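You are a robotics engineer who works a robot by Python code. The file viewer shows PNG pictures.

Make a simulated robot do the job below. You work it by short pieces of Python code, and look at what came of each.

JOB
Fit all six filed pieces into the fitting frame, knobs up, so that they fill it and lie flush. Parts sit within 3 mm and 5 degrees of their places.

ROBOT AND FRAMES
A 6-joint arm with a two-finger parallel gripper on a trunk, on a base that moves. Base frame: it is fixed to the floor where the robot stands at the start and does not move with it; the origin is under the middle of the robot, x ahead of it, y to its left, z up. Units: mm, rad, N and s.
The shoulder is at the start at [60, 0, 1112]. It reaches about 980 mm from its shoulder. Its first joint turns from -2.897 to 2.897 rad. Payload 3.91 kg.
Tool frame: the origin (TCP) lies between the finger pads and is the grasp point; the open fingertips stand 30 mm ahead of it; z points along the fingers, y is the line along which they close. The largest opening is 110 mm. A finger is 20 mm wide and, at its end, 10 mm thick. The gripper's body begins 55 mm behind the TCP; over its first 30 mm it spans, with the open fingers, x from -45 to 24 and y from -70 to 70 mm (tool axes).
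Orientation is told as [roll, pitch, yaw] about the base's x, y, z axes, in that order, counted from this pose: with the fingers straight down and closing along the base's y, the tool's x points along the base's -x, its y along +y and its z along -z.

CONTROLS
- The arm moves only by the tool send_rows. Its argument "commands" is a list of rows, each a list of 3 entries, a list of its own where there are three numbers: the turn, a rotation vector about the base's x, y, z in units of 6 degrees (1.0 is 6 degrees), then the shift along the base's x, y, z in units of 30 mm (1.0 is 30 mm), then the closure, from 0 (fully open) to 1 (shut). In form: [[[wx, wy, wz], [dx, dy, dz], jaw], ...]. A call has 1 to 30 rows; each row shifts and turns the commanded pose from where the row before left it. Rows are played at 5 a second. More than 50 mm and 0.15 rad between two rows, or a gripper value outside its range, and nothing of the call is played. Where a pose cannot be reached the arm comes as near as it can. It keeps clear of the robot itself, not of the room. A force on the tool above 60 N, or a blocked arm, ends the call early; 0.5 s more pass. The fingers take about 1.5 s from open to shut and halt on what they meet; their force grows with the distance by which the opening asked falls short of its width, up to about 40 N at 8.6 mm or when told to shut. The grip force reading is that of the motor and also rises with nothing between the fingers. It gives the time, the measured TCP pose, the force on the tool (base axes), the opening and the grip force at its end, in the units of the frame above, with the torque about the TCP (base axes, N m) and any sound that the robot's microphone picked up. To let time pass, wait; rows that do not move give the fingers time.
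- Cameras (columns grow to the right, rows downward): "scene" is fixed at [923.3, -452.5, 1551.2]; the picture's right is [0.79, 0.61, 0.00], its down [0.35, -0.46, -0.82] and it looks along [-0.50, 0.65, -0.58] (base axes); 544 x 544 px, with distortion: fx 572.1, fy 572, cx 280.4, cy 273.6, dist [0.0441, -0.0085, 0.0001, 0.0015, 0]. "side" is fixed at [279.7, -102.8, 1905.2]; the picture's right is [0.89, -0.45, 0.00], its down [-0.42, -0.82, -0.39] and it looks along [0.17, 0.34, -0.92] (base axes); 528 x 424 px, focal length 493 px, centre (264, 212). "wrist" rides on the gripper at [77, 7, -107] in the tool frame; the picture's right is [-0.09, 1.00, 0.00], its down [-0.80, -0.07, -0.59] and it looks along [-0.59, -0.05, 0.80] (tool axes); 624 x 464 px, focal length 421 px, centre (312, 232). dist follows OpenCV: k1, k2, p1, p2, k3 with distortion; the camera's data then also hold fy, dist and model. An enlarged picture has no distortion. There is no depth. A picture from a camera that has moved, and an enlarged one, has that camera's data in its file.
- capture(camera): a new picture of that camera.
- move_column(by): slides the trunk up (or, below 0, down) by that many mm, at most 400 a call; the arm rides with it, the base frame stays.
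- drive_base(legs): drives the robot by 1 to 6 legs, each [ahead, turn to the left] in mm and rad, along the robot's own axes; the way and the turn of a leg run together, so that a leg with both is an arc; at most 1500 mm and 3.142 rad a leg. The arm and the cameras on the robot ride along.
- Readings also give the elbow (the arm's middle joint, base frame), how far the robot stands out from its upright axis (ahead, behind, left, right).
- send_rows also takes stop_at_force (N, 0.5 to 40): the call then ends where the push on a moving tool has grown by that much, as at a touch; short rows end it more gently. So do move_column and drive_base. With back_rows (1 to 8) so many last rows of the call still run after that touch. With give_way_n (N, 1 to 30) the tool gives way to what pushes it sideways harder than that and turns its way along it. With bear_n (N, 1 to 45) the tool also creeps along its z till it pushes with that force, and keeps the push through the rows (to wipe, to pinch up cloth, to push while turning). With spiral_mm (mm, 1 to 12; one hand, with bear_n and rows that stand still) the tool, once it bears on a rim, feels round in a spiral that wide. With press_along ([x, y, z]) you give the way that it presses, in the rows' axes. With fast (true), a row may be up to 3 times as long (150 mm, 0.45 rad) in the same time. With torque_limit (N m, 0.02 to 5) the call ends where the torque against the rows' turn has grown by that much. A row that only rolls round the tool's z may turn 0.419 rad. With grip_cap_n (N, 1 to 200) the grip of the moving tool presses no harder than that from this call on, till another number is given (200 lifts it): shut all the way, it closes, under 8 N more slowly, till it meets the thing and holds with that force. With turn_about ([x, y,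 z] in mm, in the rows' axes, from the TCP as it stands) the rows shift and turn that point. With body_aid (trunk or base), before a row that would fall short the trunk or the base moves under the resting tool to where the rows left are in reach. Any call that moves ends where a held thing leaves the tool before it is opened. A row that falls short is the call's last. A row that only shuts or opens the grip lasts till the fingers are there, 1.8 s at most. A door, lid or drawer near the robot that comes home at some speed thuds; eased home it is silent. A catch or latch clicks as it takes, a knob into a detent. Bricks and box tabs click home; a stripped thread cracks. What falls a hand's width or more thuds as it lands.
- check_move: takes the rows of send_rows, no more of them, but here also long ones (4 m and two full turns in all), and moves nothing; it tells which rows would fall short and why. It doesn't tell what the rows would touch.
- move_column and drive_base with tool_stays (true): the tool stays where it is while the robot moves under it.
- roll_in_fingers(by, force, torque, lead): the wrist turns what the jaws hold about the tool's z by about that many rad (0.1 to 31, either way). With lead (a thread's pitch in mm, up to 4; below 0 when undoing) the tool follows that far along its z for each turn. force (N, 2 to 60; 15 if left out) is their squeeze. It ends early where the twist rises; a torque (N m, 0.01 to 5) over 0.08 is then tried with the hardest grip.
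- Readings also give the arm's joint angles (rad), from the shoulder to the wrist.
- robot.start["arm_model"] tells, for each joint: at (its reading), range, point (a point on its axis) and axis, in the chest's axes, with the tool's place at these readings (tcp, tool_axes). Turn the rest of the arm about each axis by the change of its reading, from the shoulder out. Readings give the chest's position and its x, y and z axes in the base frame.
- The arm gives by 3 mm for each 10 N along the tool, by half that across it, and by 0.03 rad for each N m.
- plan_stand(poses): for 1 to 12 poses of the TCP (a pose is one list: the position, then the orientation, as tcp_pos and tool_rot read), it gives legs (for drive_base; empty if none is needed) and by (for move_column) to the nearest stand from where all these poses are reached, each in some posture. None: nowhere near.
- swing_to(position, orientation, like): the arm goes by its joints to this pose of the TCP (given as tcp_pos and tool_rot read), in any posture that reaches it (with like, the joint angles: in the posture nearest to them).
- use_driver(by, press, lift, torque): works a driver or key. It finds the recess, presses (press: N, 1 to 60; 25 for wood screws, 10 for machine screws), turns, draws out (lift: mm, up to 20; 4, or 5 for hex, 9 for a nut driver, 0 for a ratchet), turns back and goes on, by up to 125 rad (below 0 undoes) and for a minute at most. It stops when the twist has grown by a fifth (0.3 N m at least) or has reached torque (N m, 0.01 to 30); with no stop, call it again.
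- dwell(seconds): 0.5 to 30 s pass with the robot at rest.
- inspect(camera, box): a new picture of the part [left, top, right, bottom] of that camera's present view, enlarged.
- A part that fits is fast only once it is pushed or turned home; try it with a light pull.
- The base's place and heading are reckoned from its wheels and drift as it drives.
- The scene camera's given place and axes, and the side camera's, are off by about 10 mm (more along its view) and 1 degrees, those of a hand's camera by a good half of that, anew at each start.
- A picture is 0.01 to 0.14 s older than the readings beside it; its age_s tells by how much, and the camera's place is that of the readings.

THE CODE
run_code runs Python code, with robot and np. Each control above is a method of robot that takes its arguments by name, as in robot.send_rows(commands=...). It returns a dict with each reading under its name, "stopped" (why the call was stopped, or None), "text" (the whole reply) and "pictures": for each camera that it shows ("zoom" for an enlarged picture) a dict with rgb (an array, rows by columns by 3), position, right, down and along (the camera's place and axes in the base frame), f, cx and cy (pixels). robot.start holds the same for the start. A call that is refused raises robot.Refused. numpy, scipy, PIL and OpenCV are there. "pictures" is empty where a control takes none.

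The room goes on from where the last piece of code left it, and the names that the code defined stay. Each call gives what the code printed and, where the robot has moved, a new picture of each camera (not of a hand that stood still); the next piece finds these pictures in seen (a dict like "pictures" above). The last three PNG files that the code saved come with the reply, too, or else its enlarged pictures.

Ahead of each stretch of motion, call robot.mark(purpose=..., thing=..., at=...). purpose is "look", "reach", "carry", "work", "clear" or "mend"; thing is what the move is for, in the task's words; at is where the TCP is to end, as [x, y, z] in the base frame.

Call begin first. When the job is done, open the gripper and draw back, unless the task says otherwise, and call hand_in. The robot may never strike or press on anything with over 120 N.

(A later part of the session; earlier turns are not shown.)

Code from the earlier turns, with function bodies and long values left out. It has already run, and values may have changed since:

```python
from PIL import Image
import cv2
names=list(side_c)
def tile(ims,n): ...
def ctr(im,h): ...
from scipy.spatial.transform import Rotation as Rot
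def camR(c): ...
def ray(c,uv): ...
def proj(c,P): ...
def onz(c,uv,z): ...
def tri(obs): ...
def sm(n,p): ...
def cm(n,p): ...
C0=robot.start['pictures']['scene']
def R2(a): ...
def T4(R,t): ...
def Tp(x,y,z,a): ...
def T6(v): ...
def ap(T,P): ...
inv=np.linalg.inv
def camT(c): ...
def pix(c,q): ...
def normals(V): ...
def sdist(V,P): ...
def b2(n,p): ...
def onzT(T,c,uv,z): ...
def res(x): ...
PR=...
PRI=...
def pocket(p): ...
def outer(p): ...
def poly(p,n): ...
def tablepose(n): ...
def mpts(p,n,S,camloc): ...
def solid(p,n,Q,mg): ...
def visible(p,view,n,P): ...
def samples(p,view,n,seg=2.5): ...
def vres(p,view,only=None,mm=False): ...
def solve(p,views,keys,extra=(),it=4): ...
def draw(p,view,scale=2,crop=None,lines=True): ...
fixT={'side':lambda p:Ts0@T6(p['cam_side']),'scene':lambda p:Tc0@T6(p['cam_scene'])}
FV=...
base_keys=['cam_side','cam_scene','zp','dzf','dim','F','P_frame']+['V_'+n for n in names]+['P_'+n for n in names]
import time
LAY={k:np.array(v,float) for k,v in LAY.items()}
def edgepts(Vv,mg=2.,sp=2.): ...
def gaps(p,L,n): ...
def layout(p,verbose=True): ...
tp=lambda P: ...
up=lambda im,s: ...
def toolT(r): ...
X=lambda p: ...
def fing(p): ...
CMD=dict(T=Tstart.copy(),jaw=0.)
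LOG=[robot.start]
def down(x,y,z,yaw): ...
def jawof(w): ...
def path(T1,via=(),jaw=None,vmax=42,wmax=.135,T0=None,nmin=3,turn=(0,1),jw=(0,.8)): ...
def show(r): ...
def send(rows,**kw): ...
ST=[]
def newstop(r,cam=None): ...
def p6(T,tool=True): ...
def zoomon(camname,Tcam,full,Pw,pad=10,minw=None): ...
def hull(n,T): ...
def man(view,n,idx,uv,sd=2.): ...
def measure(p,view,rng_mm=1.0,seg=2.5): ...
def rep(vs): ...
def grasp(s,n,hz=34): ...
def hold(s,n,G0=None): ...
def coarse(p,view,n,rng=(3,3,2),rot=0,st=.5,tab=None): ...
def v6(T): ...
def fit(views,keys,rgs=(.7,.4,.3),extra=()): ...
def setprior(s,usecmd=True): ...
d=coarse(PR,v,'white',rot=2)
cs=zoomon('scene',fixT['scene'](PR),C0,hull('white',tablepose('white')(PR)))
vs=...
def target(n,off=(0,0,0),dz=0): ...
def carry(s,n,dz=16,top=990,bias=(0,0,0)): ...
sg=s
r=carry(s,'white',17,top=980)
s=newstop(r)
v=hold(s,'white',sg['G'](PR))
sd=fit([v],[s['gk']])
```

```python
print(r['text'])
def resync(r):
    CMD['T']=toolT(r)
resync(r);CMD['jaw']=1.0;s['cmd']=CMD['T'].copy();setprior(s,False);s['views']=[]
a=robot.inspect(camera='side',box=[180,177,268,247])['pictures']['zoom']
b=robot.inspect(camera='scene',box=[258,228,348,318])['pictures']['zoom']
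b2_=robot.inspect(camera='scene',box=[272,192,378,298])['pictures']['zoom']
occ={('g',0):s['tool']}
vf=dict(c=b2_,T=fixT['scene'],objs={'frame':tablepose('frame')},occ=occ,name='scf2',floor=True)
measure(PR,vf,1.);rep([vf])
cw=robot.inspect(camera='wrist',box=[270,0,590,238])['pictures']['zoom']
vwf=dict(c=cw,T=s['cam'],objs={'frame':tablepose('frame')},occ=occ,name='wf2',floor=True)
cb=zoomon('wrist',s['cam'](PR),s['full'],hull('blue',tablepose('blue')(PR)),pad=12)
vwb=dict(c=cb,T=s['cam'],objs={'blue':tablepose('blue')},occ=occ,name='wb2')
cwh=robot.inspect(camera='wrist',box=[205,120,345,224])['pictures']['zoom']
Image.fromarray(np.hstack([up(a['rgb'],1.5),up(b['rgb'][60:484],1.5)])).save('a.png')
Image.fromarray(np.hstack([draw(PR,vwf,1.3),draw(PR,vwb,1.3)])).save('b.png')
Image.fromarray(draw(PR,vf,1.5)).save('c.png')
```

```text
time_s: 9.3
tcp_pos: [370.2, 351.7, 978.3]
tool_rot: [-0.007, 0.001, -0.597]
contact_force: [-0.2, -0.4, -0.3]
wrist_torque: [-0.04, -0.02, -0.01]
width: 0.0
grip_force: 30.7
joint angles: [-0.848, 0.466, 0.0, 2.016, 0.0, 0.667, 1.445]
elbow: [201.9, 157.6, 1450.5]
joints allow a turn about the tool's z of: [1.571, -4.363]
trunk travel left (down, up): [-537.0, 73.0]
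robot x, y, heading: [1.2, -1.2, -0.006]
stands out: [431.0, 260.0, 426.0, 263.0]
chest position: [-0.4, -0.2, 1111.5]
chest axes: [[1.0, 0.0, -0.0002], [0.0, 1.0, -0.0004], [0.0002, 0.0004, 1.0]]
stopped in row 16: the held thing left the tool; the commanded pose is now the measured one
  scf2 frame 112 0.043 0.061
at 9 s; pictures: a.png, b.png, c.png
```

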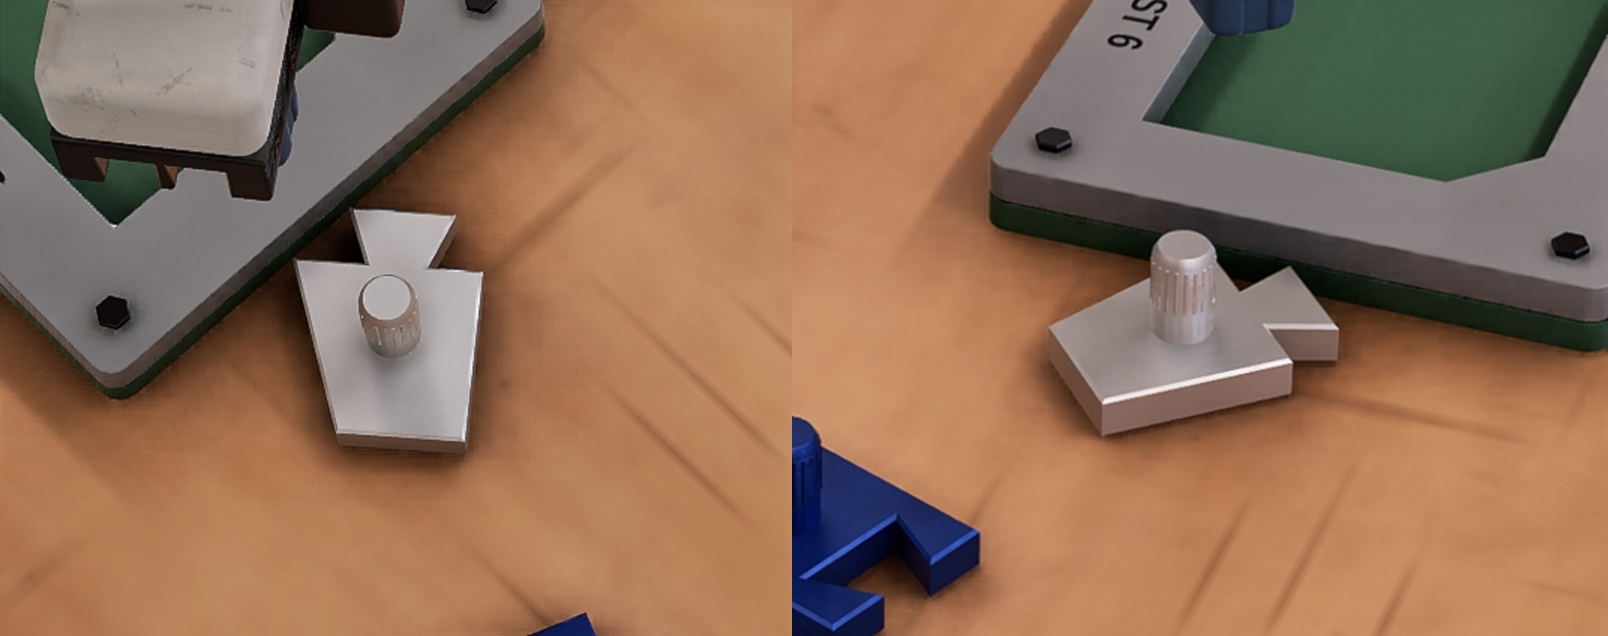

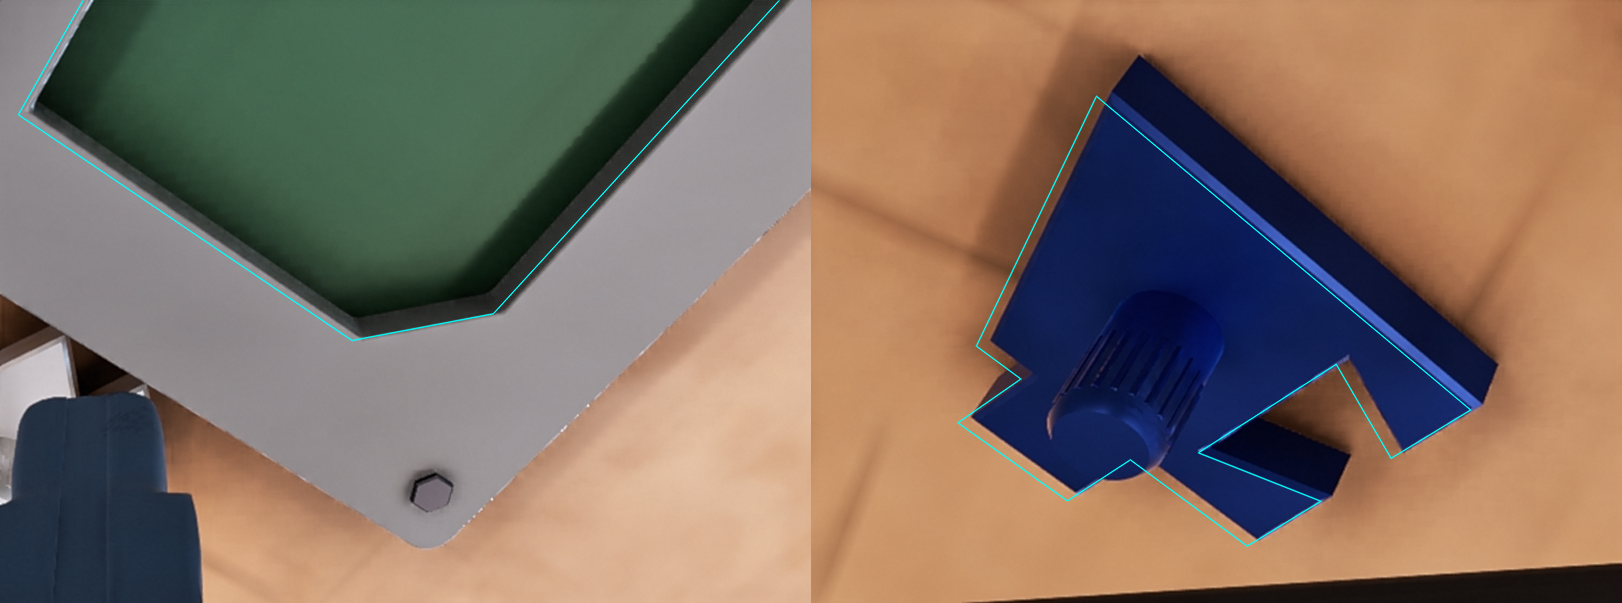

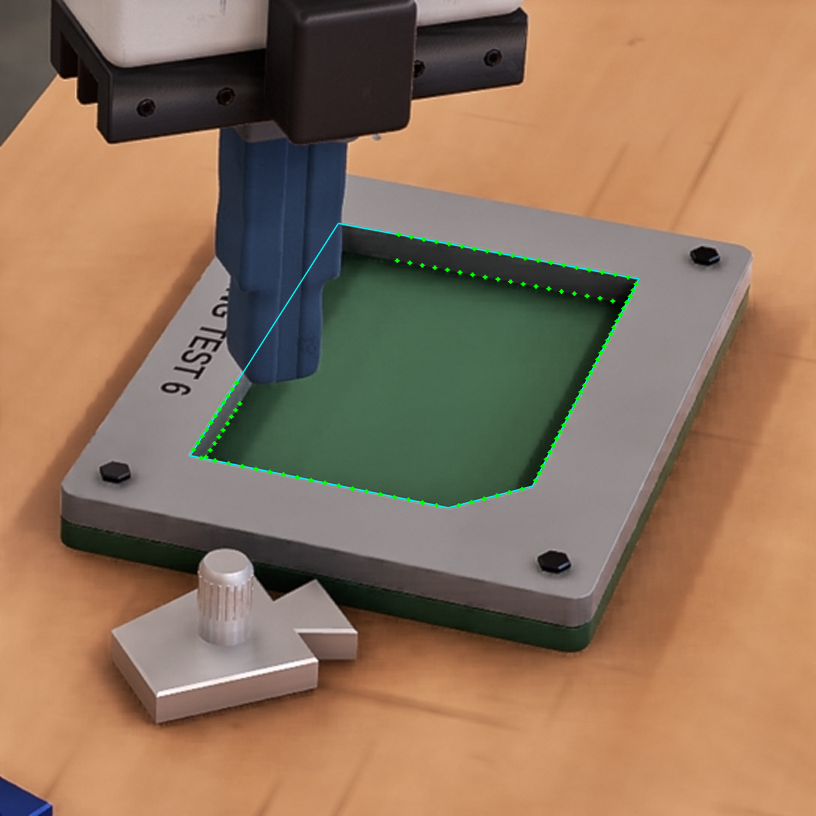

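```python
# keep the old pose of white under another key for the old pictures
def keypose(key): return lambda p:Tp(p[key][0],p[key][1],p['zp'][0],p[key][2])
PR['P_white0']=PR['P_white'].copy();base_keys.append('P_white0')
for v in FV+ST[0]['views']:
    if 'white' in v['objs']: v['objs']['white']=keypose('P_white0')
va=dict(c=a,T=fixT['side'],objs={'white':tablepose('white')},occ=occ,name='sidew2')
vb_=dict(c=b,T=fixT['scene'],objs={'white':tablepose('white')},occ=occ,name='scenew2')
k=onzT(fixT['side'](PR),a,np.array([387,296])/1.5,PR['zp'][0]+22)[0];PR['P_white']=np.r_[k[:2],-.53]
solve(PR,[],['P_white'],[man(va,'white',[0,3,1,2],np.array([(484,271),(296,260),(468,441),(337,434)])/1.5)])
fit([va,vb_],['P_white']);print(PR['P_white'])
d=coarse(PR,vwb,'blue');To=tablepose('blue')(PR)
PR[s['key']]=v6(inv(s['Tr'])@To@inv(Tp(*d))@inv(To)@s['tool'](PR))
fit([vwb],[s['key']]);fit([vwb,vwf],[s['key']],(1,.6,.4))
s['views']=[vwb,vwf,va,vb_]
sg['views']=[sg['hv']]
def ontable1(p):
    D=inv(keypose('P_white0')(p))@sg['held'](p);return v6(D)/np.r_[.1,.1,.05,.001,.001,.002]
def centred(q): return lambda p:np.array([ap(q['G'](p),[0,0,12])[0,1]/.15])
EXTRA=[fing,ontable1,centred(sg)]
ALL=FV+ST[0]['views']+sg['views']+s['views'];HK=['H_0','H_1','G_1','H_2']
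sd=fit(ALL,base_keys+['cam_wrist']+HK,(.4,.3),EXTRA)
for k in base_keys[:7]+['cam_wrist']+HK+['P_white']: print(k,PR[k],sd[k])
layout(PR);rep(s['views'])
z1=robot.inspect(camera='wrist',box=[385,75,489,152])['pictures']['zoom'];z2=robot.inspect(camera='wrist',box=[255,0,359,77])['pictures']['zoom']
Image.fromarray(np.hstack([up(z1['rgb'],1.3),up(z2['rgb'],1.3)])).save('a.png')
Image.fromarray(np.hstack([draw(PR,dict(c=z,T=s['cam'],objs={'frame':tablepose('frame')}),1.3) for z in(z1,z2)])).save('b.png')
```

```text
[384.009 310.488  -0.547]
cam_side [-4.994  0.169 -1.793 -0.003  0.002  0.004] [0.838 0.572 1.616 0.    0.001 0.002]
cam_scene [ -9.101  11.496 -12.573   0.006   0.004  -0.008] [1.439 0.473 1.633 0.    0.001 0.001]
zp [888.773] [0.526]
dzf [7.589] [0.044]
dim [ 9.22   0.843 21.934  5.782  7.     9.265] [0.022 0.005 0.042 0.012 0.5   0.053]
F [69.325 46.234 18.672 96.5   72.   ] [0.116 0.076 0.06  5.    5.   ]
P_frame [357.922 445.498  -1.266] [0.675 0.625 0.002]
cam_wrist [ 2.228  0.207 -4.299 -0.004 -0.004 -0.   ] [0.362 0.35  0.466 0.002 0.002 0.002]
H_0 [ 0.002 -0.107 -0.573 -0.001  0.001  0.002] [0.348 0.381 0.341 0.002 0.002 0.002]
H_1 [ 1.001  0.381 -0.245  0.001  0.001  0.003] [0.351 0.377 0.342 0.002 0.002 0.002]
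G_1 [ 2.068 -0.479 -0.818  0.001 -0.001  0.001] [0.251 0.124 0.437 0.002 0.002 0.002]
H_2 [-0.077 -0.084 -0.003  0.001 -0.001 -0.001] [0.543 0.531 0.342 0.002 0.002 0.002]
P_white [385.01  311.701  -0.544] [0.48  0.469 0.002]
gap frame, pieces [0.582 0.298] rms 0.06195417735277507
orange [-47.111  28.626] [0.65 0.55 0.3  0.3  0.3  0.29 0.23 0.35 0.28] turn 34.9 [618.024 597.006]
red [42.431 29.844] [0.23 0.07 0.3  0.14 0.24 0.34 0.28 0.29 0.35 0.35 0.5  0.57 0.68] turn 139.7 [743.65  299.813]
black [-1.124 29.791] [0.3  0.3  0.3  0.55 0.35 0.35 0.29 0.28 0.34 0.27 0.4  0.25 0.28 0.27] turn 87.7 [761.111 150.69 ]
yellow [-47.115 -22.922] [0.63 0.28 0.35 0.23 0.28 0.34 0.31 0.34 0.33 0.36 0.54] turn 65.2 [700.624   2.699]
white [ 48.156 -18.386] [0.65 0.51 0.33 0.25 0.15 0.3  0.07 0.23] turn -41.4 [385.01  311.701]
blue [  8.042 -21.72 ] [0.56 0.36 0.33 0.34 0.31 0.34 0.28 0.28 0.25 0.4  0.27 0.33] turn 111.5 [360.789 202.931]
  wb2 blue 154 0.017 0.039
  wf2 frame 64 0.044 0.076
  sidew2 white 90 0.056 0.072
  scenew2 white 132 0.03 0.074
at 9 s; pictures: a.png, b.png
```

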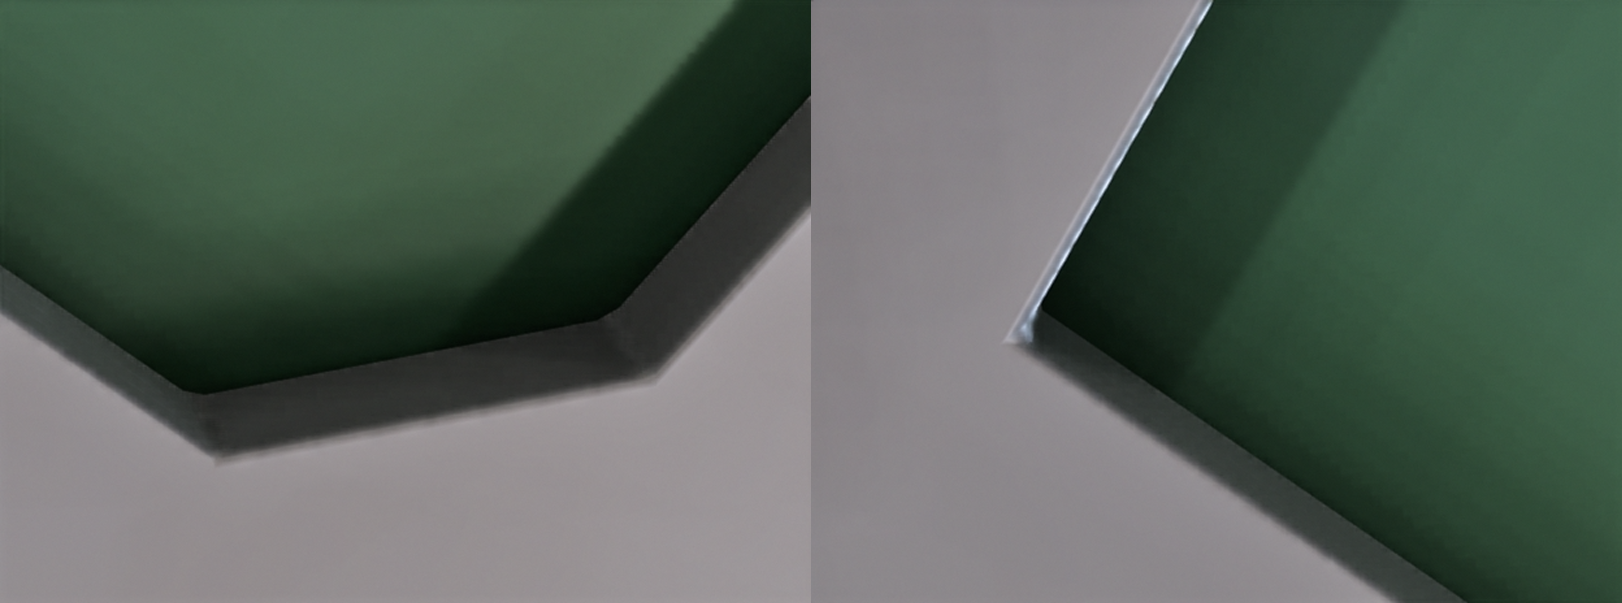

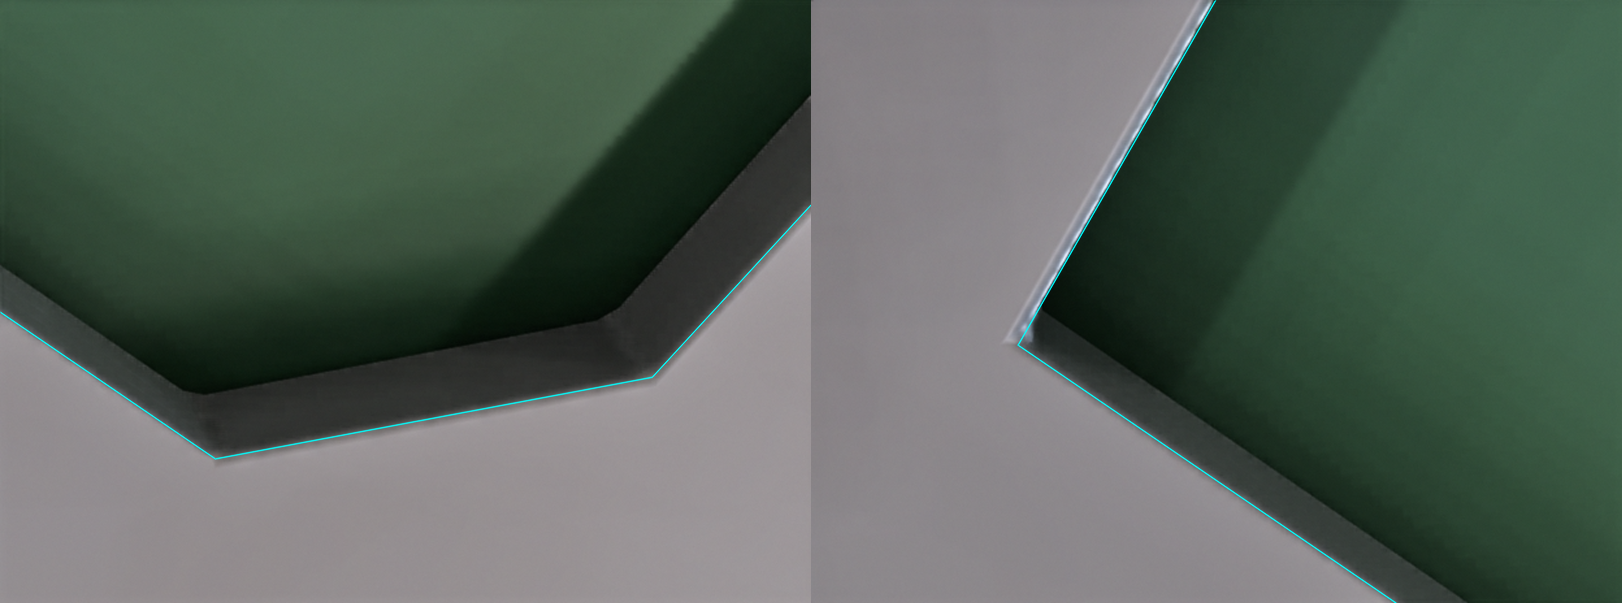

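```python
def send(rows,**kw):
    r=robot.send_rows(commands=rows,**kw);T=CMD['T'].copy()
    for w,d,j in rows:
        T[:3,:3]=Rot.from_rotvec(np.array(w)*np.radians(6)).as_matrix()@T[:3,:3];T[:3,3]+=np.array(d)*30
    if r['stopped']: T=toolT(r)
    CMD['T']=T;CMD['jaw']=rows[-1][2];r['cmd']=T.copy();LOG.append(r);show(r)
    print(' cmd',p6(T))
    return r
k=PR['P_white'];T1=down(k[0]+.1,k[1]-.3,PR['zp'][0]+32.3,np.radians(-31))
robot.mark(purpose='mend',thing='white filed piece',at=[float(a) for a in T1[:3,3]])
CMD['T']=s['tool'](PR)
rows=path(T1,via=[(k[0],k[1],972)],vmax=13,jaw=jawof(30),jw=(0,.25))
rows+=[[[0,0,0],[0,0,0],rows[-1][2]],[[0,0,0],[0,0,0],1.0]]
print(len(rows));r=send(rows)
def inhand(r,n,G0=None,crs=True):
    s=newstop(r);setprior(s,not r['stopped']);v=hold(s,n,G0)
    if crs: d=coarse(PR,v,n,rot=2);PR[s['gk']]=v6(Tp(*d))
    fit([v],[s['gk']]);print('in hand',p6(s['G'](PR)));rep([v]);return s
sg=inhand(r,'white')
T1=CMD['T'].copy();T1[:3,3]+=[.3,-1,5]
r=send(path(T1,nmin=2)+[[[0,0,0],[0,0,0],1.0]]*4)
s=inhand(r,'white',sg['G'](PR))
Image.fromarray(np.hstack([draw(PR,sg['hv'],1.3),draw(PR,s['hv'],1.3)])).save('a.png')
```

```text
13
{'stopped': None, 'time_s': 12.5, 'tcp_pos': [386.0, 309.2, 921.3], 'tool_rot': [0.004, 0.003, -0.542], 'contact_force': [-0.7, 0.1, 1.0], 'mean force': [-0.07, -0.14, 0.21], 'wrist_torque': [0.07, -0.01, 0.02], 'width': 13.2, 'grip_force': 39.9, 'joint angles': [-0.761, 0.545, 0.0, 2.101, 0.007, 0.494, 1.299], 'chest position': [-0.5, -0.5, 1111.4]}
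 cmd [385.11 311.4  921.07   0.     0.   -31.  ]
stop 3 read [386.   309.2  921.3    0.23   0.17 -31.05] by cam [384.12 311.02 921.84   0.22   0.25 -31.11] cmd [385.11 311.4  921.07   0.     0.   -31.  ]
in hand [ 0.56 -0.07 32.92  0.19 -0.17 -0.02]
  heldH_3 white 101 0.005 0.017
{'stopped': None, 'time_s': 13.8, 'tcp_pos': [386.3, 310.2, 924.4], 'tool_rot': [0.004, 0.003, -0.542], 'contact_force': [0.2, -0.3, -2.4], 'mean force': [0.38, -0.13, -1.99], 'wrist_torque': [0.0, -0.01, 0.02], 'width': 13.1, 'grip_force': 40.0, 'joint angles': [-0.761, 0.538, 0.0, 2.1, 0.007, 0.503, 1.297], 'chest position': [-0.4, -0.5, 1111.4]}
 cmd [385.41 310.4  926.07   0.     0.   -31.  ]
stop 4 read [386.3  310.2  924.4    0.23   0.17 -31.05] by cam [385.97 311.99 924.3    0.12   0.28 -31.12] cmd [385.41 310.4  926.07   0.     0.   -31.  ]
in hand [ 0.57 -0.06 32.91  0.19 -0.15 -0.01]
  heldH_4 white 98 0.007 0.017
at 14 s; pictures: scene, wrist, side, a.png
```

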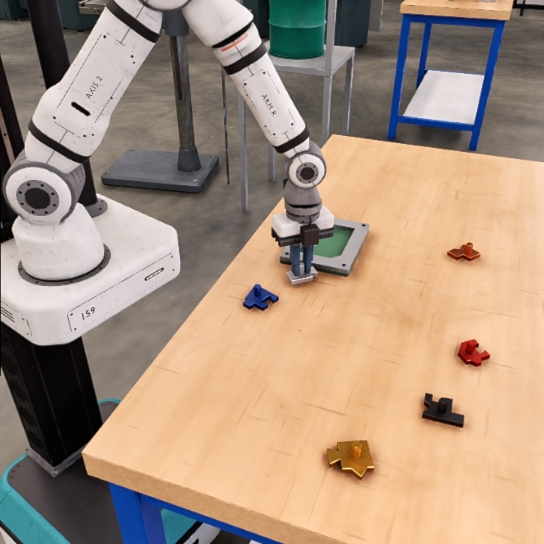

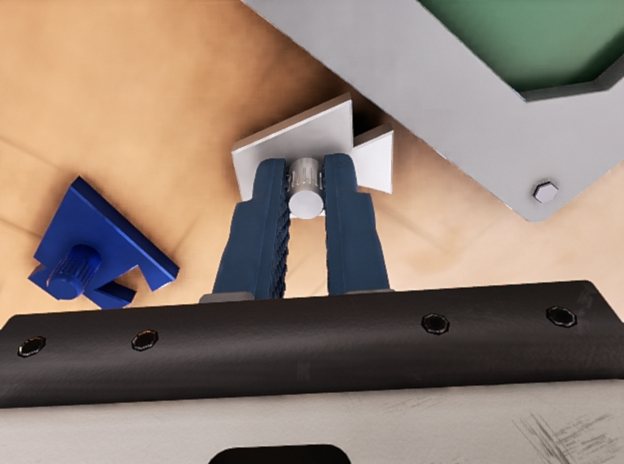

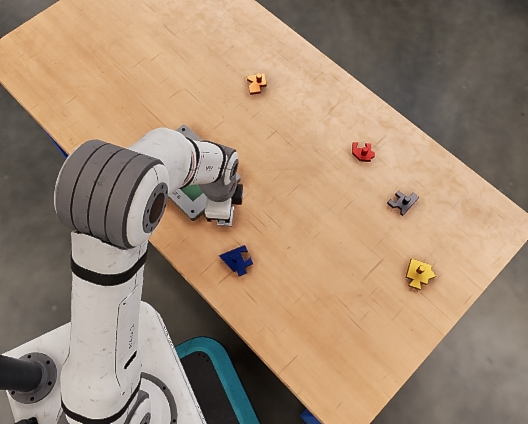

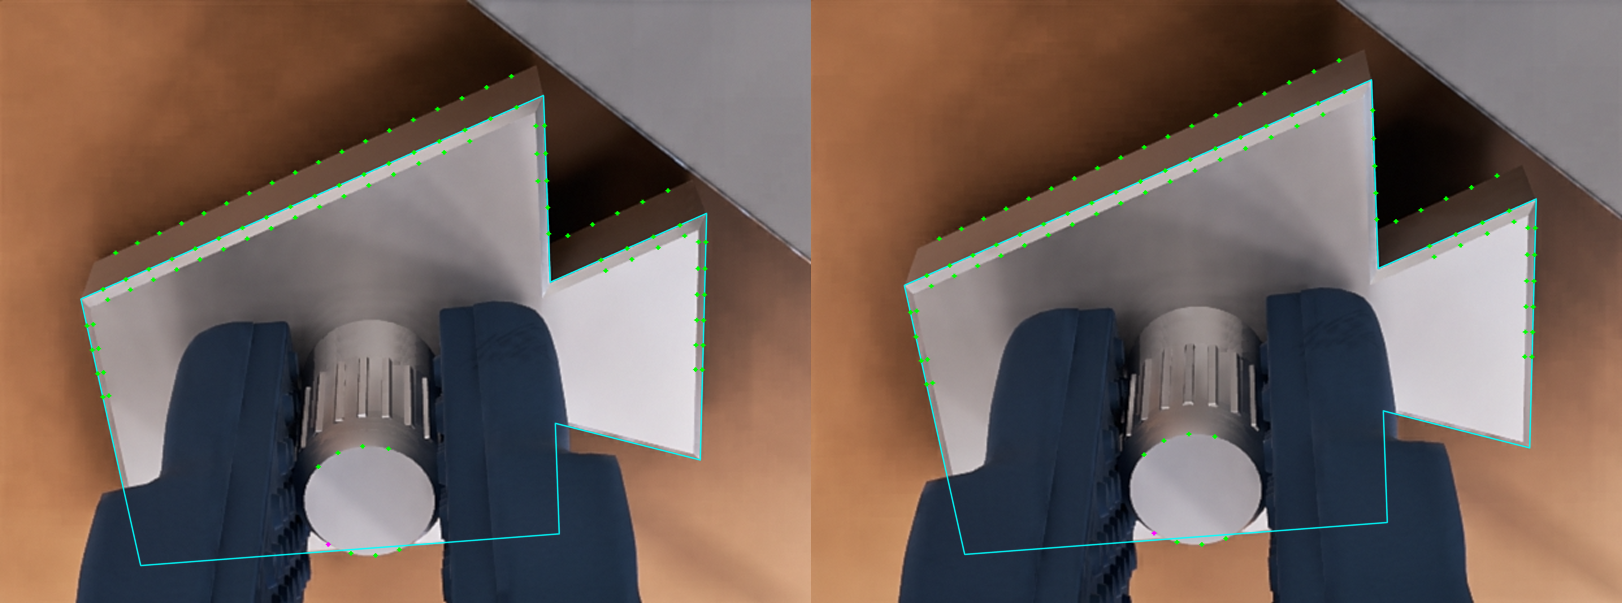

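```python
_solid=solid
def solid(p,n,Q,mg):
    if isinstance(n,tuple):
        mg=n[2] if len(n)>2 else .9;w=n[1]/2;ay=abs(Q[:,1])
        o=(abs(Q[:,0])<10+mg)&(ay>w-mg*.6)&(ay<w+np.where(Q[:,2]>9,10.3,14.5+np.clip(-Q[:,2],0,50)*.06)+mg)&(Q[:,2]<30+mg)&(Q[:,2]>-60)
        o|=(Q[:,2]<-44)&(Q[:,2]>-60)&(abs(Q[:,0])<14)&(ay>w)&(ay<w+22)
        o|=(Q[:,2]<-53)&(Q[:,2]>-86)&(Q[:,0]>-47)&(Q[:,0]<26)&(ay<72)
        o|=(Q[:,2]<-80)&(Q[:,2]>-260)&(Q[:,0]>-50)&(Q[:,0]<42)&(ay<72)
        return o
    return _solid(p,n,Q,mg)
PR['rf']=np.array([.7]);PRI['rf']=(np.array([.7]),np.array([.2]));base_keys.append('rf')
_mpts=mpts
def mpts(p,n,S,camloc):
    P,D=_mpts(p,n,S,camloc)
    if n in('frame','outer'):
        m=S[:,0]==1;N=np.c_[-D[:,1],D[:,0]];d=camloc-P;face=(d[:,:2]*N).sum(1)/d[:,2]
        ph=np.where(face<0.03,np.arctan(np.maximum(-face,0)),np.radians(50));rf=p['rf'][0]
        P[m,:2]-=(N*(rf*(1-np.cos(ph)))[:,None])[m];P[m,2]-=(rf*(1-np.sin(ph)))[m]
    return P,D
import inspect as _i
def samples(p,view,n,seg=2.5):
    Vv=poly(p,n);N=normals(Vv);E=np.roll(Vv,-1,0)-Vv;L=np.linalg.norm(E,axis=1)
    To=view['objs'][n](p);cl=ap(inv(To),view['T'](p)[:3,3])[0];S=[]
    for i in range(len(Vv)):
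        mg=12 if n=='outer' else 2.5 if n=='frame' else 1.3;sg_=seg*(2 if n=='outer' else 1.2 if n=='frame' else 1)
        k=max(1,int((L[i]-2*mg)/sg_));ts=(mg+(np.arange(k)+.5)*(L[i]-2*mg)/k)/L[i]
        for t in ts:
            face=(cl[:2]-Vv[i]-E[i]*t)@N[i]/cl[2]
            if n=='frame':
                if face<-.01 or face>.1: S.append((1,i,t))
                if face>.12 and view.get('floor',False): S.append((2,i,t))
            elif n=='outer':
                if face<-.03: S.append((1,i,t))
            else:
                S.append((3 if face>-1 else 0,i,t))
                if face>.2 and n not in view.get('nobottom',()): S.append((2,i,t))
    S=np.array(S,float).reshape(-1,3)
    if len(S):
        P,D=mpts(p,n,S,cl);u=pix(view['c'],ap(inv(view['T'](p))@To,P));H,W=view['c']['rgb'].shape[:2]
        S=S[(u[:,0]>0)&(u[:,0]<W)&(u[:,1]>0)&(u[:,1]<H)]
    if len(S):
        P,D=mpts(p,n,S,cl)
        if n in('frame','outer'): P=_mpts(p,n,S,cl)[0]
        S=S[visible(p,view,n,P)&visible(p,view,n,P+D*seg*.6)&visible(p,view,n,P-D*seg*.6)]
    if n in names and n not in view.get('noknob',()):
        K=np.array([(4,0,a) for a in np.arange(16)*np.pi/8]);P,D=mpts(p,n,K,cl)
        S=np.r_[S,K[visible(p,view,n,P+[0,0,.2])]]
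    return S,cl
# views from this stop for the calibration
occ={('g',s['w']):s['tool'],'white':s['held']}
cb=zoomon('wrist',s['cam'](PR),s['full'],hull('blue',tablepose('blue')(PR)),pad=12)
v1=dict(c=cb,T=s['cam'],objs={'blue':tablepose('blue')},occ=occ,name='wb4')
v2=dict(c=robot.inspect(camera='wrist',box=[330,0,624,219])['pictures']['zoom'],T=s['cam'],objs={'frame':tablepose('frame')},occ=occ,name='wf4',floor=True)
def alignstop(s,v,n,rng=(3,3,2),rot=0):
    d=coarse(PR,v,n,rng,rot);To=v['objs'][n](PR);PR[s['key']]=v6(inv(s['Tr'])@To@inv(Tp(*d))@inv(To)@s['tool'](PR));return d
alignstop(s,v1,'blue');fit([v1],[s['key']]);fit([v1,v2],[s['key']]);s['views']+=[v1,v2]
ALL=ALL+sg['views']+s['views'];HK+=['H_3','G_3','H_4','G_4']
def ontable(q,key): return lambda p:v6(inv(keypose(key)(p))@q['held'](p))/np.r_[.3,.3,.05,.001,.001,.003]
EXTRA=[fing,ontable(ST[1],'P_white0'),centred(ST[1]),ontable(ST[3],'P_white'),centred(ST[3])]
PR['F'][3:]=[99.6,74.2]
for v in ALL:
    if 'frame' in v['objs']: v['objs']['outer']=tablepose('frame')
Image.fromarray(np.hstack([draw(PR,v2,1.3),draw(PR,vwf,1.3)])).save('a.png')
Image.fromarray(draw(PR,FV[13],1.5)).save('b.png')
```

```text
at 14 s; pictures: a.png, b.png
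```

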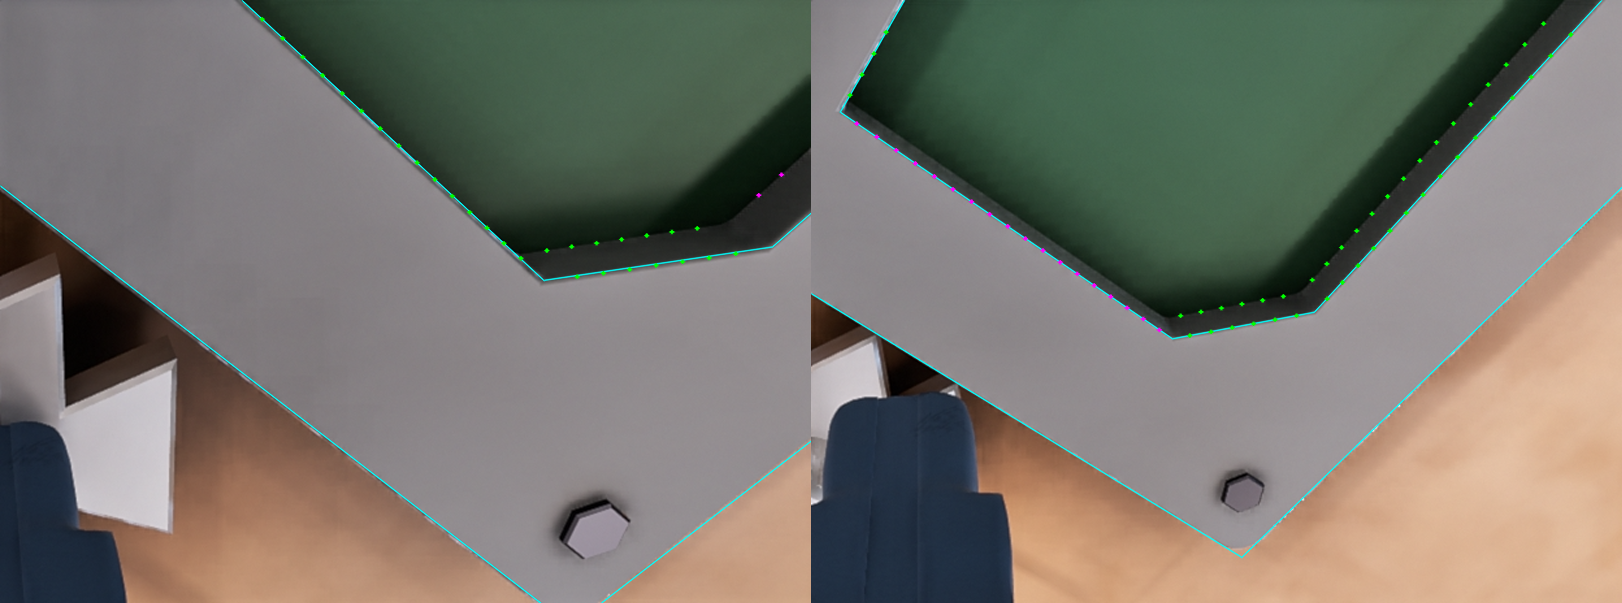

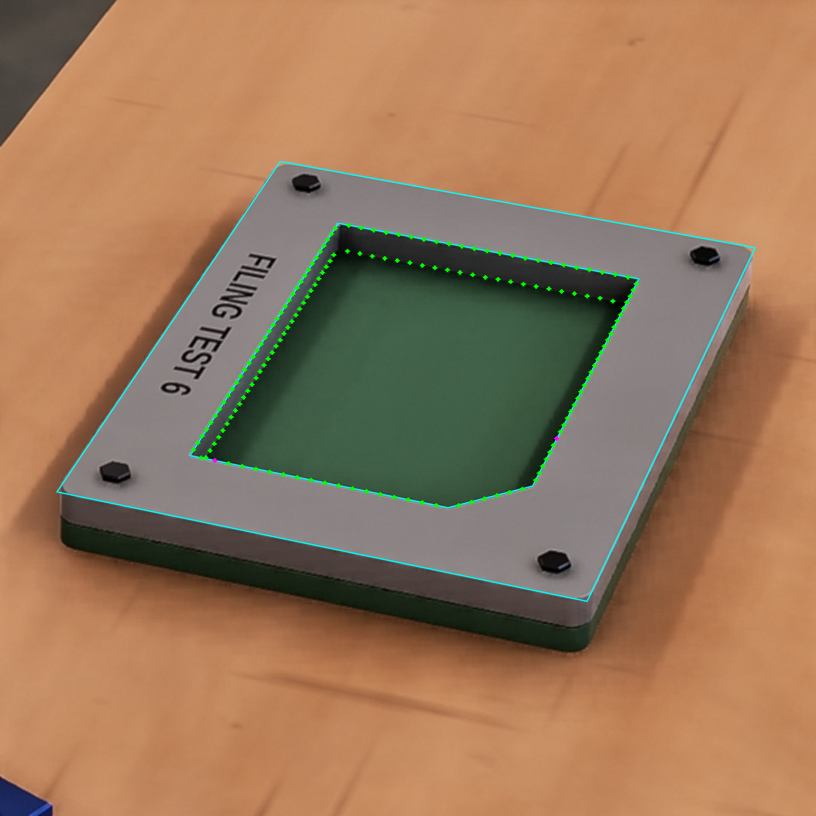

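```python
_measure=measure
def measure(p,view,rng_mm=1.0,seg=2.5):
    _measure(p,view,rng_mm,seg)
    for n in('frame','outer'):
        if n in view['M']:
            M=view['M'][n];cl=ap(inv(view['objs'][n](p)),view['T'](p)[:3,3])[0];P,D=mpts(p,n,M[:,:3],cl)
            face=((cl-P)[:,:2]*np.c_[-D[:,1],D[:,0]]).sum(1);m=(face>0)&(M[:,0]==1)
            M[m,7]=np.hypot(M[m,7],.22*M[m,8])
            if n=='outer': M[:,7]=np.hypot(M[:,7],.08*M[:,8])
def allfit(rgs=(.4,.3),verbose=True):
    t=time.time();sd=fit(ALL,base_keys+['cam_wrist']+HK,rgs,EXTRA)
    if verbose:
        for k in base_keys[:7]+['rf','cam_wrist']: print(k,PR[k],sd[k])
    layout(PR);print('fit s',time.time()-t)
allfit((.7,.4,.3))
for q in ST: print(q['key'],'true-cmd',p6(q['tool'](PR))-p6(q['cmd']))
def carry(s,n,dz=14,top=960,bias=(0,0,0),vmax=26,wmax=.13,purpose='carry'):
    G=s['G'](PR);T1=target(n,dz=dz)@inv(G);Te=target(n)@inv(G)
    robot.mark(purpose=purpose,thing=n+' filed piece',at=[float(a) for a in Te[:3,3]])
    T1[:3,3]+=bias
    a=CMD['T'][:3,3];b=T1[:3,3];u=(b-a)*[1,1,0];L=np.linalg.norm(u);u/=L;e=min(60,L/3)
    A=np.r_[a[:2],top];B=np.r_[b[:2],top]
    rows=path(T1,via=[A,A+u*e,B-u*e,B],turn=(.15,.9),vmax=vmax,wmax=wmax)
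    ck=robot.check_move(commands=rows)['text'];print(len(rows),ck)
    assert 'every row' in ck
    return rows
def clearance(rows,G,n,others):
    T=CMD['T'].copy();pts=np.vstack(edgepts(poly(PR,n),0,3));out=[]
    for w,d,j in rows:
        m=999
        for k in range(4):
            T[:3,:3]=Rot.from_rotvec(np.array(w)*np.radians(6)/4).as_matrix()@T[:3,:3];T[:3,3]+=np.array(d)*30/4
            Q=ap(T@G,np.c_[pts,np.full(len(pts),-10)])
            for o,To in others.items():
                q=ap(inv(To),Q)
                m=min(m,np.hypot(np.maximum(sdist(poly(PR,o),q[:,:2]),0),np.maximum(q[:,2],0)).min())
                if o in names: m=min(m,np.hypot(np.maximum(np.hypot(q[:,0],q[:,1])-7.5,0),np.maximum(q[:,2]-22,0)).min())
        out.append(round(float(m),1))
    return out
s=ST[4]
G=s['G'](PR);T1=target('white',dz=15)@inv(G);a_=CMD['T'][:3,3];b_=T1[:3,3]
rows=path(T1,via=[(a_[0],a_[1],945),(a_[0],a_[1],958),(b_[0],b_[1],960)],turn=(.3,.95),vmax=16)
print(len(rows),clearance(rows,G,'white',{'outer':tablepose('frame')(PR)}))
```

```text
cam_side [-4.463 -0.308 -1.97  -0.003  0.002  0.004] [0.806 0.517 1.51  0.    0.001 0.001]
cam_scene [ -8.952  11.791 -12.455   0.007   0.004  -0.008] [1.338 0.451 1.543 0.    0.001 0.001]
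zp [888.678] [0.458]
dzf [7.774] [0.047]
dim [ 9.215  0.843 21.957  5.799  7.     9.003] [0.019 0.004 0.037 0.011 0.5   0.051]
F [69.031 46.002 18.363 99.974 74.902] [0.106 0.069 0.061 0.147 0.114]
P_frame [357.748 445.518  -1.266] [0.519 0.445 0.002]
rf [0.952] [0.08]
cam_wrist [ 2.264  0.301 -4.366 -0.003 -0.004  0.001] [0.285 0.304 0.458 0.001 0.002 0.002]
gap frame, pieces [0.335 0.296] rms 0.05342751299240394
orange [-47.053  28.68 ] [0.38 0.31 0.28 0.31 0.29 0.29 0.24 0.36 0.28] turn 34.9 [617.876 596.957]
red [42.42  29.851] [0.24 0.12 0.3  0.12 0.24 0.34 0.28 0.27 0.33 0.34 0.25 0.4  0.37] turn 139.7 [743.555 299.769]
black [-1.124 29.813] [0.29 0.31 0.28 0.31 0.34 0.33 0.27 0.28 0.34 0.27 0.39 0.25 0.27 0.26] turn 87.7 [761.044 150.649]
yellow [-47.083 -22.901] [0.37 0.28 0.36 0.24 0.28 0.34 0.32 0.34 0.33 0.35 0.32] turn 65.2 [700.582   2.654]
white [ 48.145 -18.371] [0.37 0.3  0.32 0.25 0.12 0.3  0.13 0.24] turn -41.4 [384.892 311.691]
blue [  8.056 -21.705] [0.31 0.35 0.33 0.34 0.32 0.34 0.28 0.27 0.25 0.39 0.27 0.32] turn 111.5 [360.683 202.902]
fit s 7.882680177688599
H_0 true-cmd [-0.31  0.35 -1.13 -0.02  0.24  0.11]
H_1 true-cmd [-0.52  0.15 -0.18 -0.09 -0.07  0.05]
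H_2 true-cmd [ 0.15 -0.07 -0.26 -0.12 -0.06  0.04]
H_3 true-cmd [ 0.26 -0.27  0.46  0.23  0.16 -0.09]
H_4 true-cmd [-0.01 -0.15 -0.64  0.11  0.18 -0.13]
14 [3.9, 3.9, 3.9, 4.0, 10.3, 16.7, 18.6, 19.4, 19.5, 18.6, 15.9, 10.3, 6.3, 5.0]
at 14 s; pictures: none, as the robot has not moved
```

```python
robot.mark(purpose='carry',thing='white filed piece',at=[float(a) for a in (target('white')@inv(G))[:3,3]])
r=send(rows)
PLACED=[]
def inframe(n): return lambda p:tablepose('frame')(p)@Tp(p['Q_'+n][0],p['Q_'+n][1],p['dzq'][0],p['Q_'+n][2])
PR['dzq']=np.array([.2]);PRI['dzq']=(np.array([.1]),np.array([.4]))
def rel(T,n):
    D=inv(tablepose('frame')(PR))@T;o=np.r_[D[:3,3],np.degrees(Rot.from_matrix(D[:3,:3]).as_euler('xyz'))];o[:2]-=LAY[n];return o.round(2)
def atframe(r,n,G0,crs=True,inside=False):
    s=newstop(r);setprior(s,not r['stopped']);v=hold(s,n,G0)
    pl={m:inframe(m) for m in PLACED};fr={'frame':tablepose('frame'),'outer':tablepose('frame')}
    v['occ'].update(pl);v['occ']['frame']=fr['frame']
    if inside: v['nobottom']=(n,)
    fit([v],[s['gk']])
    occ={('g',s['w']):s['tool'],n:s['held']}
    vf=dict(c=s['full'],T=s['cam'],objs=dict(fr),occ={**occ,**pl},name='full'+s['key'],floor=not PLACED)
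    if crs: alignstop(s,vf,'frame',(2.5,2.5,1))
    fit([vf],[s['key']],(1.5,.8))
    W=[]
    for bx in([0,0,208,155],[208,0,416,155],[416,0,624,155],[0,150,208,305],[208,150,416,305],[416,150,624,305]):
        c=dict(s['full']);k=3;c.update(f=c['f']*k,cx=(c['cx']-bx[0])*k,cy=(c['cy']-bx[1])*k)
        w=dict(c=c,T=s['cam'],objs={**fr,**pl},occ=occ,name='t%d_%d'%tuple(bx[:2]),floor=True,nobottom=tuple(PLACED))
        if sum(len(samples(PR,w,m)[0]) - (16 if m in names else 0) for m in w['objs'])<4: continue
        w['c']=robot.inspect(camera='wrist',box=bx)['pictures']['zoom'];W.append(w)
    for m in PLACED: PRI['Q_'+m]=(PR['Q_'+m].copy(),np.array([.15,.15,.004]))
    cs=zoomon('scene',fixT['scene'](PR),C0,hull('frame',tablepose('frame')(PR)),pad=8)
    vs=dict(c=cs,T=fixT['scene'],objs={n:s['held'],**pl},occ={('g',s['w'],2.):s['tool'],'frame':fr['frame']},name='scene',nobottom=tuple(PLACED)+((n,) if inside else ()))
    fit(W,[s['key']],(.6,))
    sd=fit(W+[v,vs],[s['key'],s['gk']]+['Q_'+m for m in PLACED],(.5,.3))
    s['views']=[v]+W+[vs];s['W']=W;s['vs']=vs;s['vf']=vf
    e=np.concatenate([vres(PR,w,mm=True) for w in W]);e2=vres(PR,vs,mm=True);e3=vres(PR,v,mm=True)
    print('resid wrist %d %.3f scene %d %.3f held %d %.3f'%(len(e),np.median(abs(e)),len(e2),np.median(abs(e2)),len(e3),np.median(abs(e3))))
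    print('in hand',p6(s['G'](PR)),' true-cmd',p6(s['tool'](PR))-p6(s['cmd']))
    print('HELD off place',rel(s['held'](PR),n))
    for m in PLACED: print('  placed',m,rel(inframe(m)(PR),m)[[0,1,5]])
    return s
def pics(s):
    Image.fromarray(np.hstack([draw(PR,s['hv'],1.25,lines=False),draw(PR,s['vs'],580/544,lines=False)[:580]])).save('a.png')
if not r['stopped']:
    s=atframe(r,'white',G);rep(s['views']);pics(s)
    ims=[draw(PR,w,.85,lines=False) for w in s['W']];ims+=[ims[0]*0]*(6-len(ims));Image.fromarray(tile(ims,3)).save('b.png')
```

```text
{'stopped': None, 'time_s': 16.8, 'tcp_pos': [355.0, 393.8, 944.2], 'tool_rot': [0.004, 0.002, -1.263], 'contact_force': [-0.3, 0.1, -2.2], 'wrist_torque': [0.0, 0.0, 0.01], 'width': 13.1, 'grip_force': 39.9, 'joint angles': [-0.929, 0.565, 0.0, 1.958, -0.003, 0.613, 2.194], 'chest position': [-0.4, -0.5, 1111.4]}
 cmd [354.82 393.4  944.3    0.23   0.15 -72.49]
stop 5 read [355.   393.8  944.2    0.23   0.11 -72.36] by cam [354.8  394.74 944.78   0.12   0.15 -72.35] cmd [354.82 393.4  944.3    0.23   0.15 -72.49]
resid wrist 127 0.031 scene 135 0.041 held 106 0.010
in hand [ 0.72 -0.06 32.56  0.2  -0.18  0.01]  true-cmd [ 0.62  0.75 -0.25  0.16 -0.18  0.15]
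HELD off place [-0.54  0.9  15.03  0.19 -0.21  0.18]
  heldH_5 white 106 0.01 0.031
  t0_0 frame 1 0.119 0.0
  t0_0 outer 11 0.032 0.038
  t208_0 frame 28 0.047 0.069
  t416_0 frame 35 0.016 0.015
  t416_0 outer 11 0.031 0.012
  t0_150 outer 9 0.091 0.074
  t208_150 frame 5 0.009 0.014
  t208_150 outer 4 0.064 0.042
  t416_150 frame 10 0.049 0.046
  t416_150 outer 13 0.044 0.046
  scene white 135 0.041 0.085
at 17 s; pictures: scene, wrist, side, a.png, b.png
```

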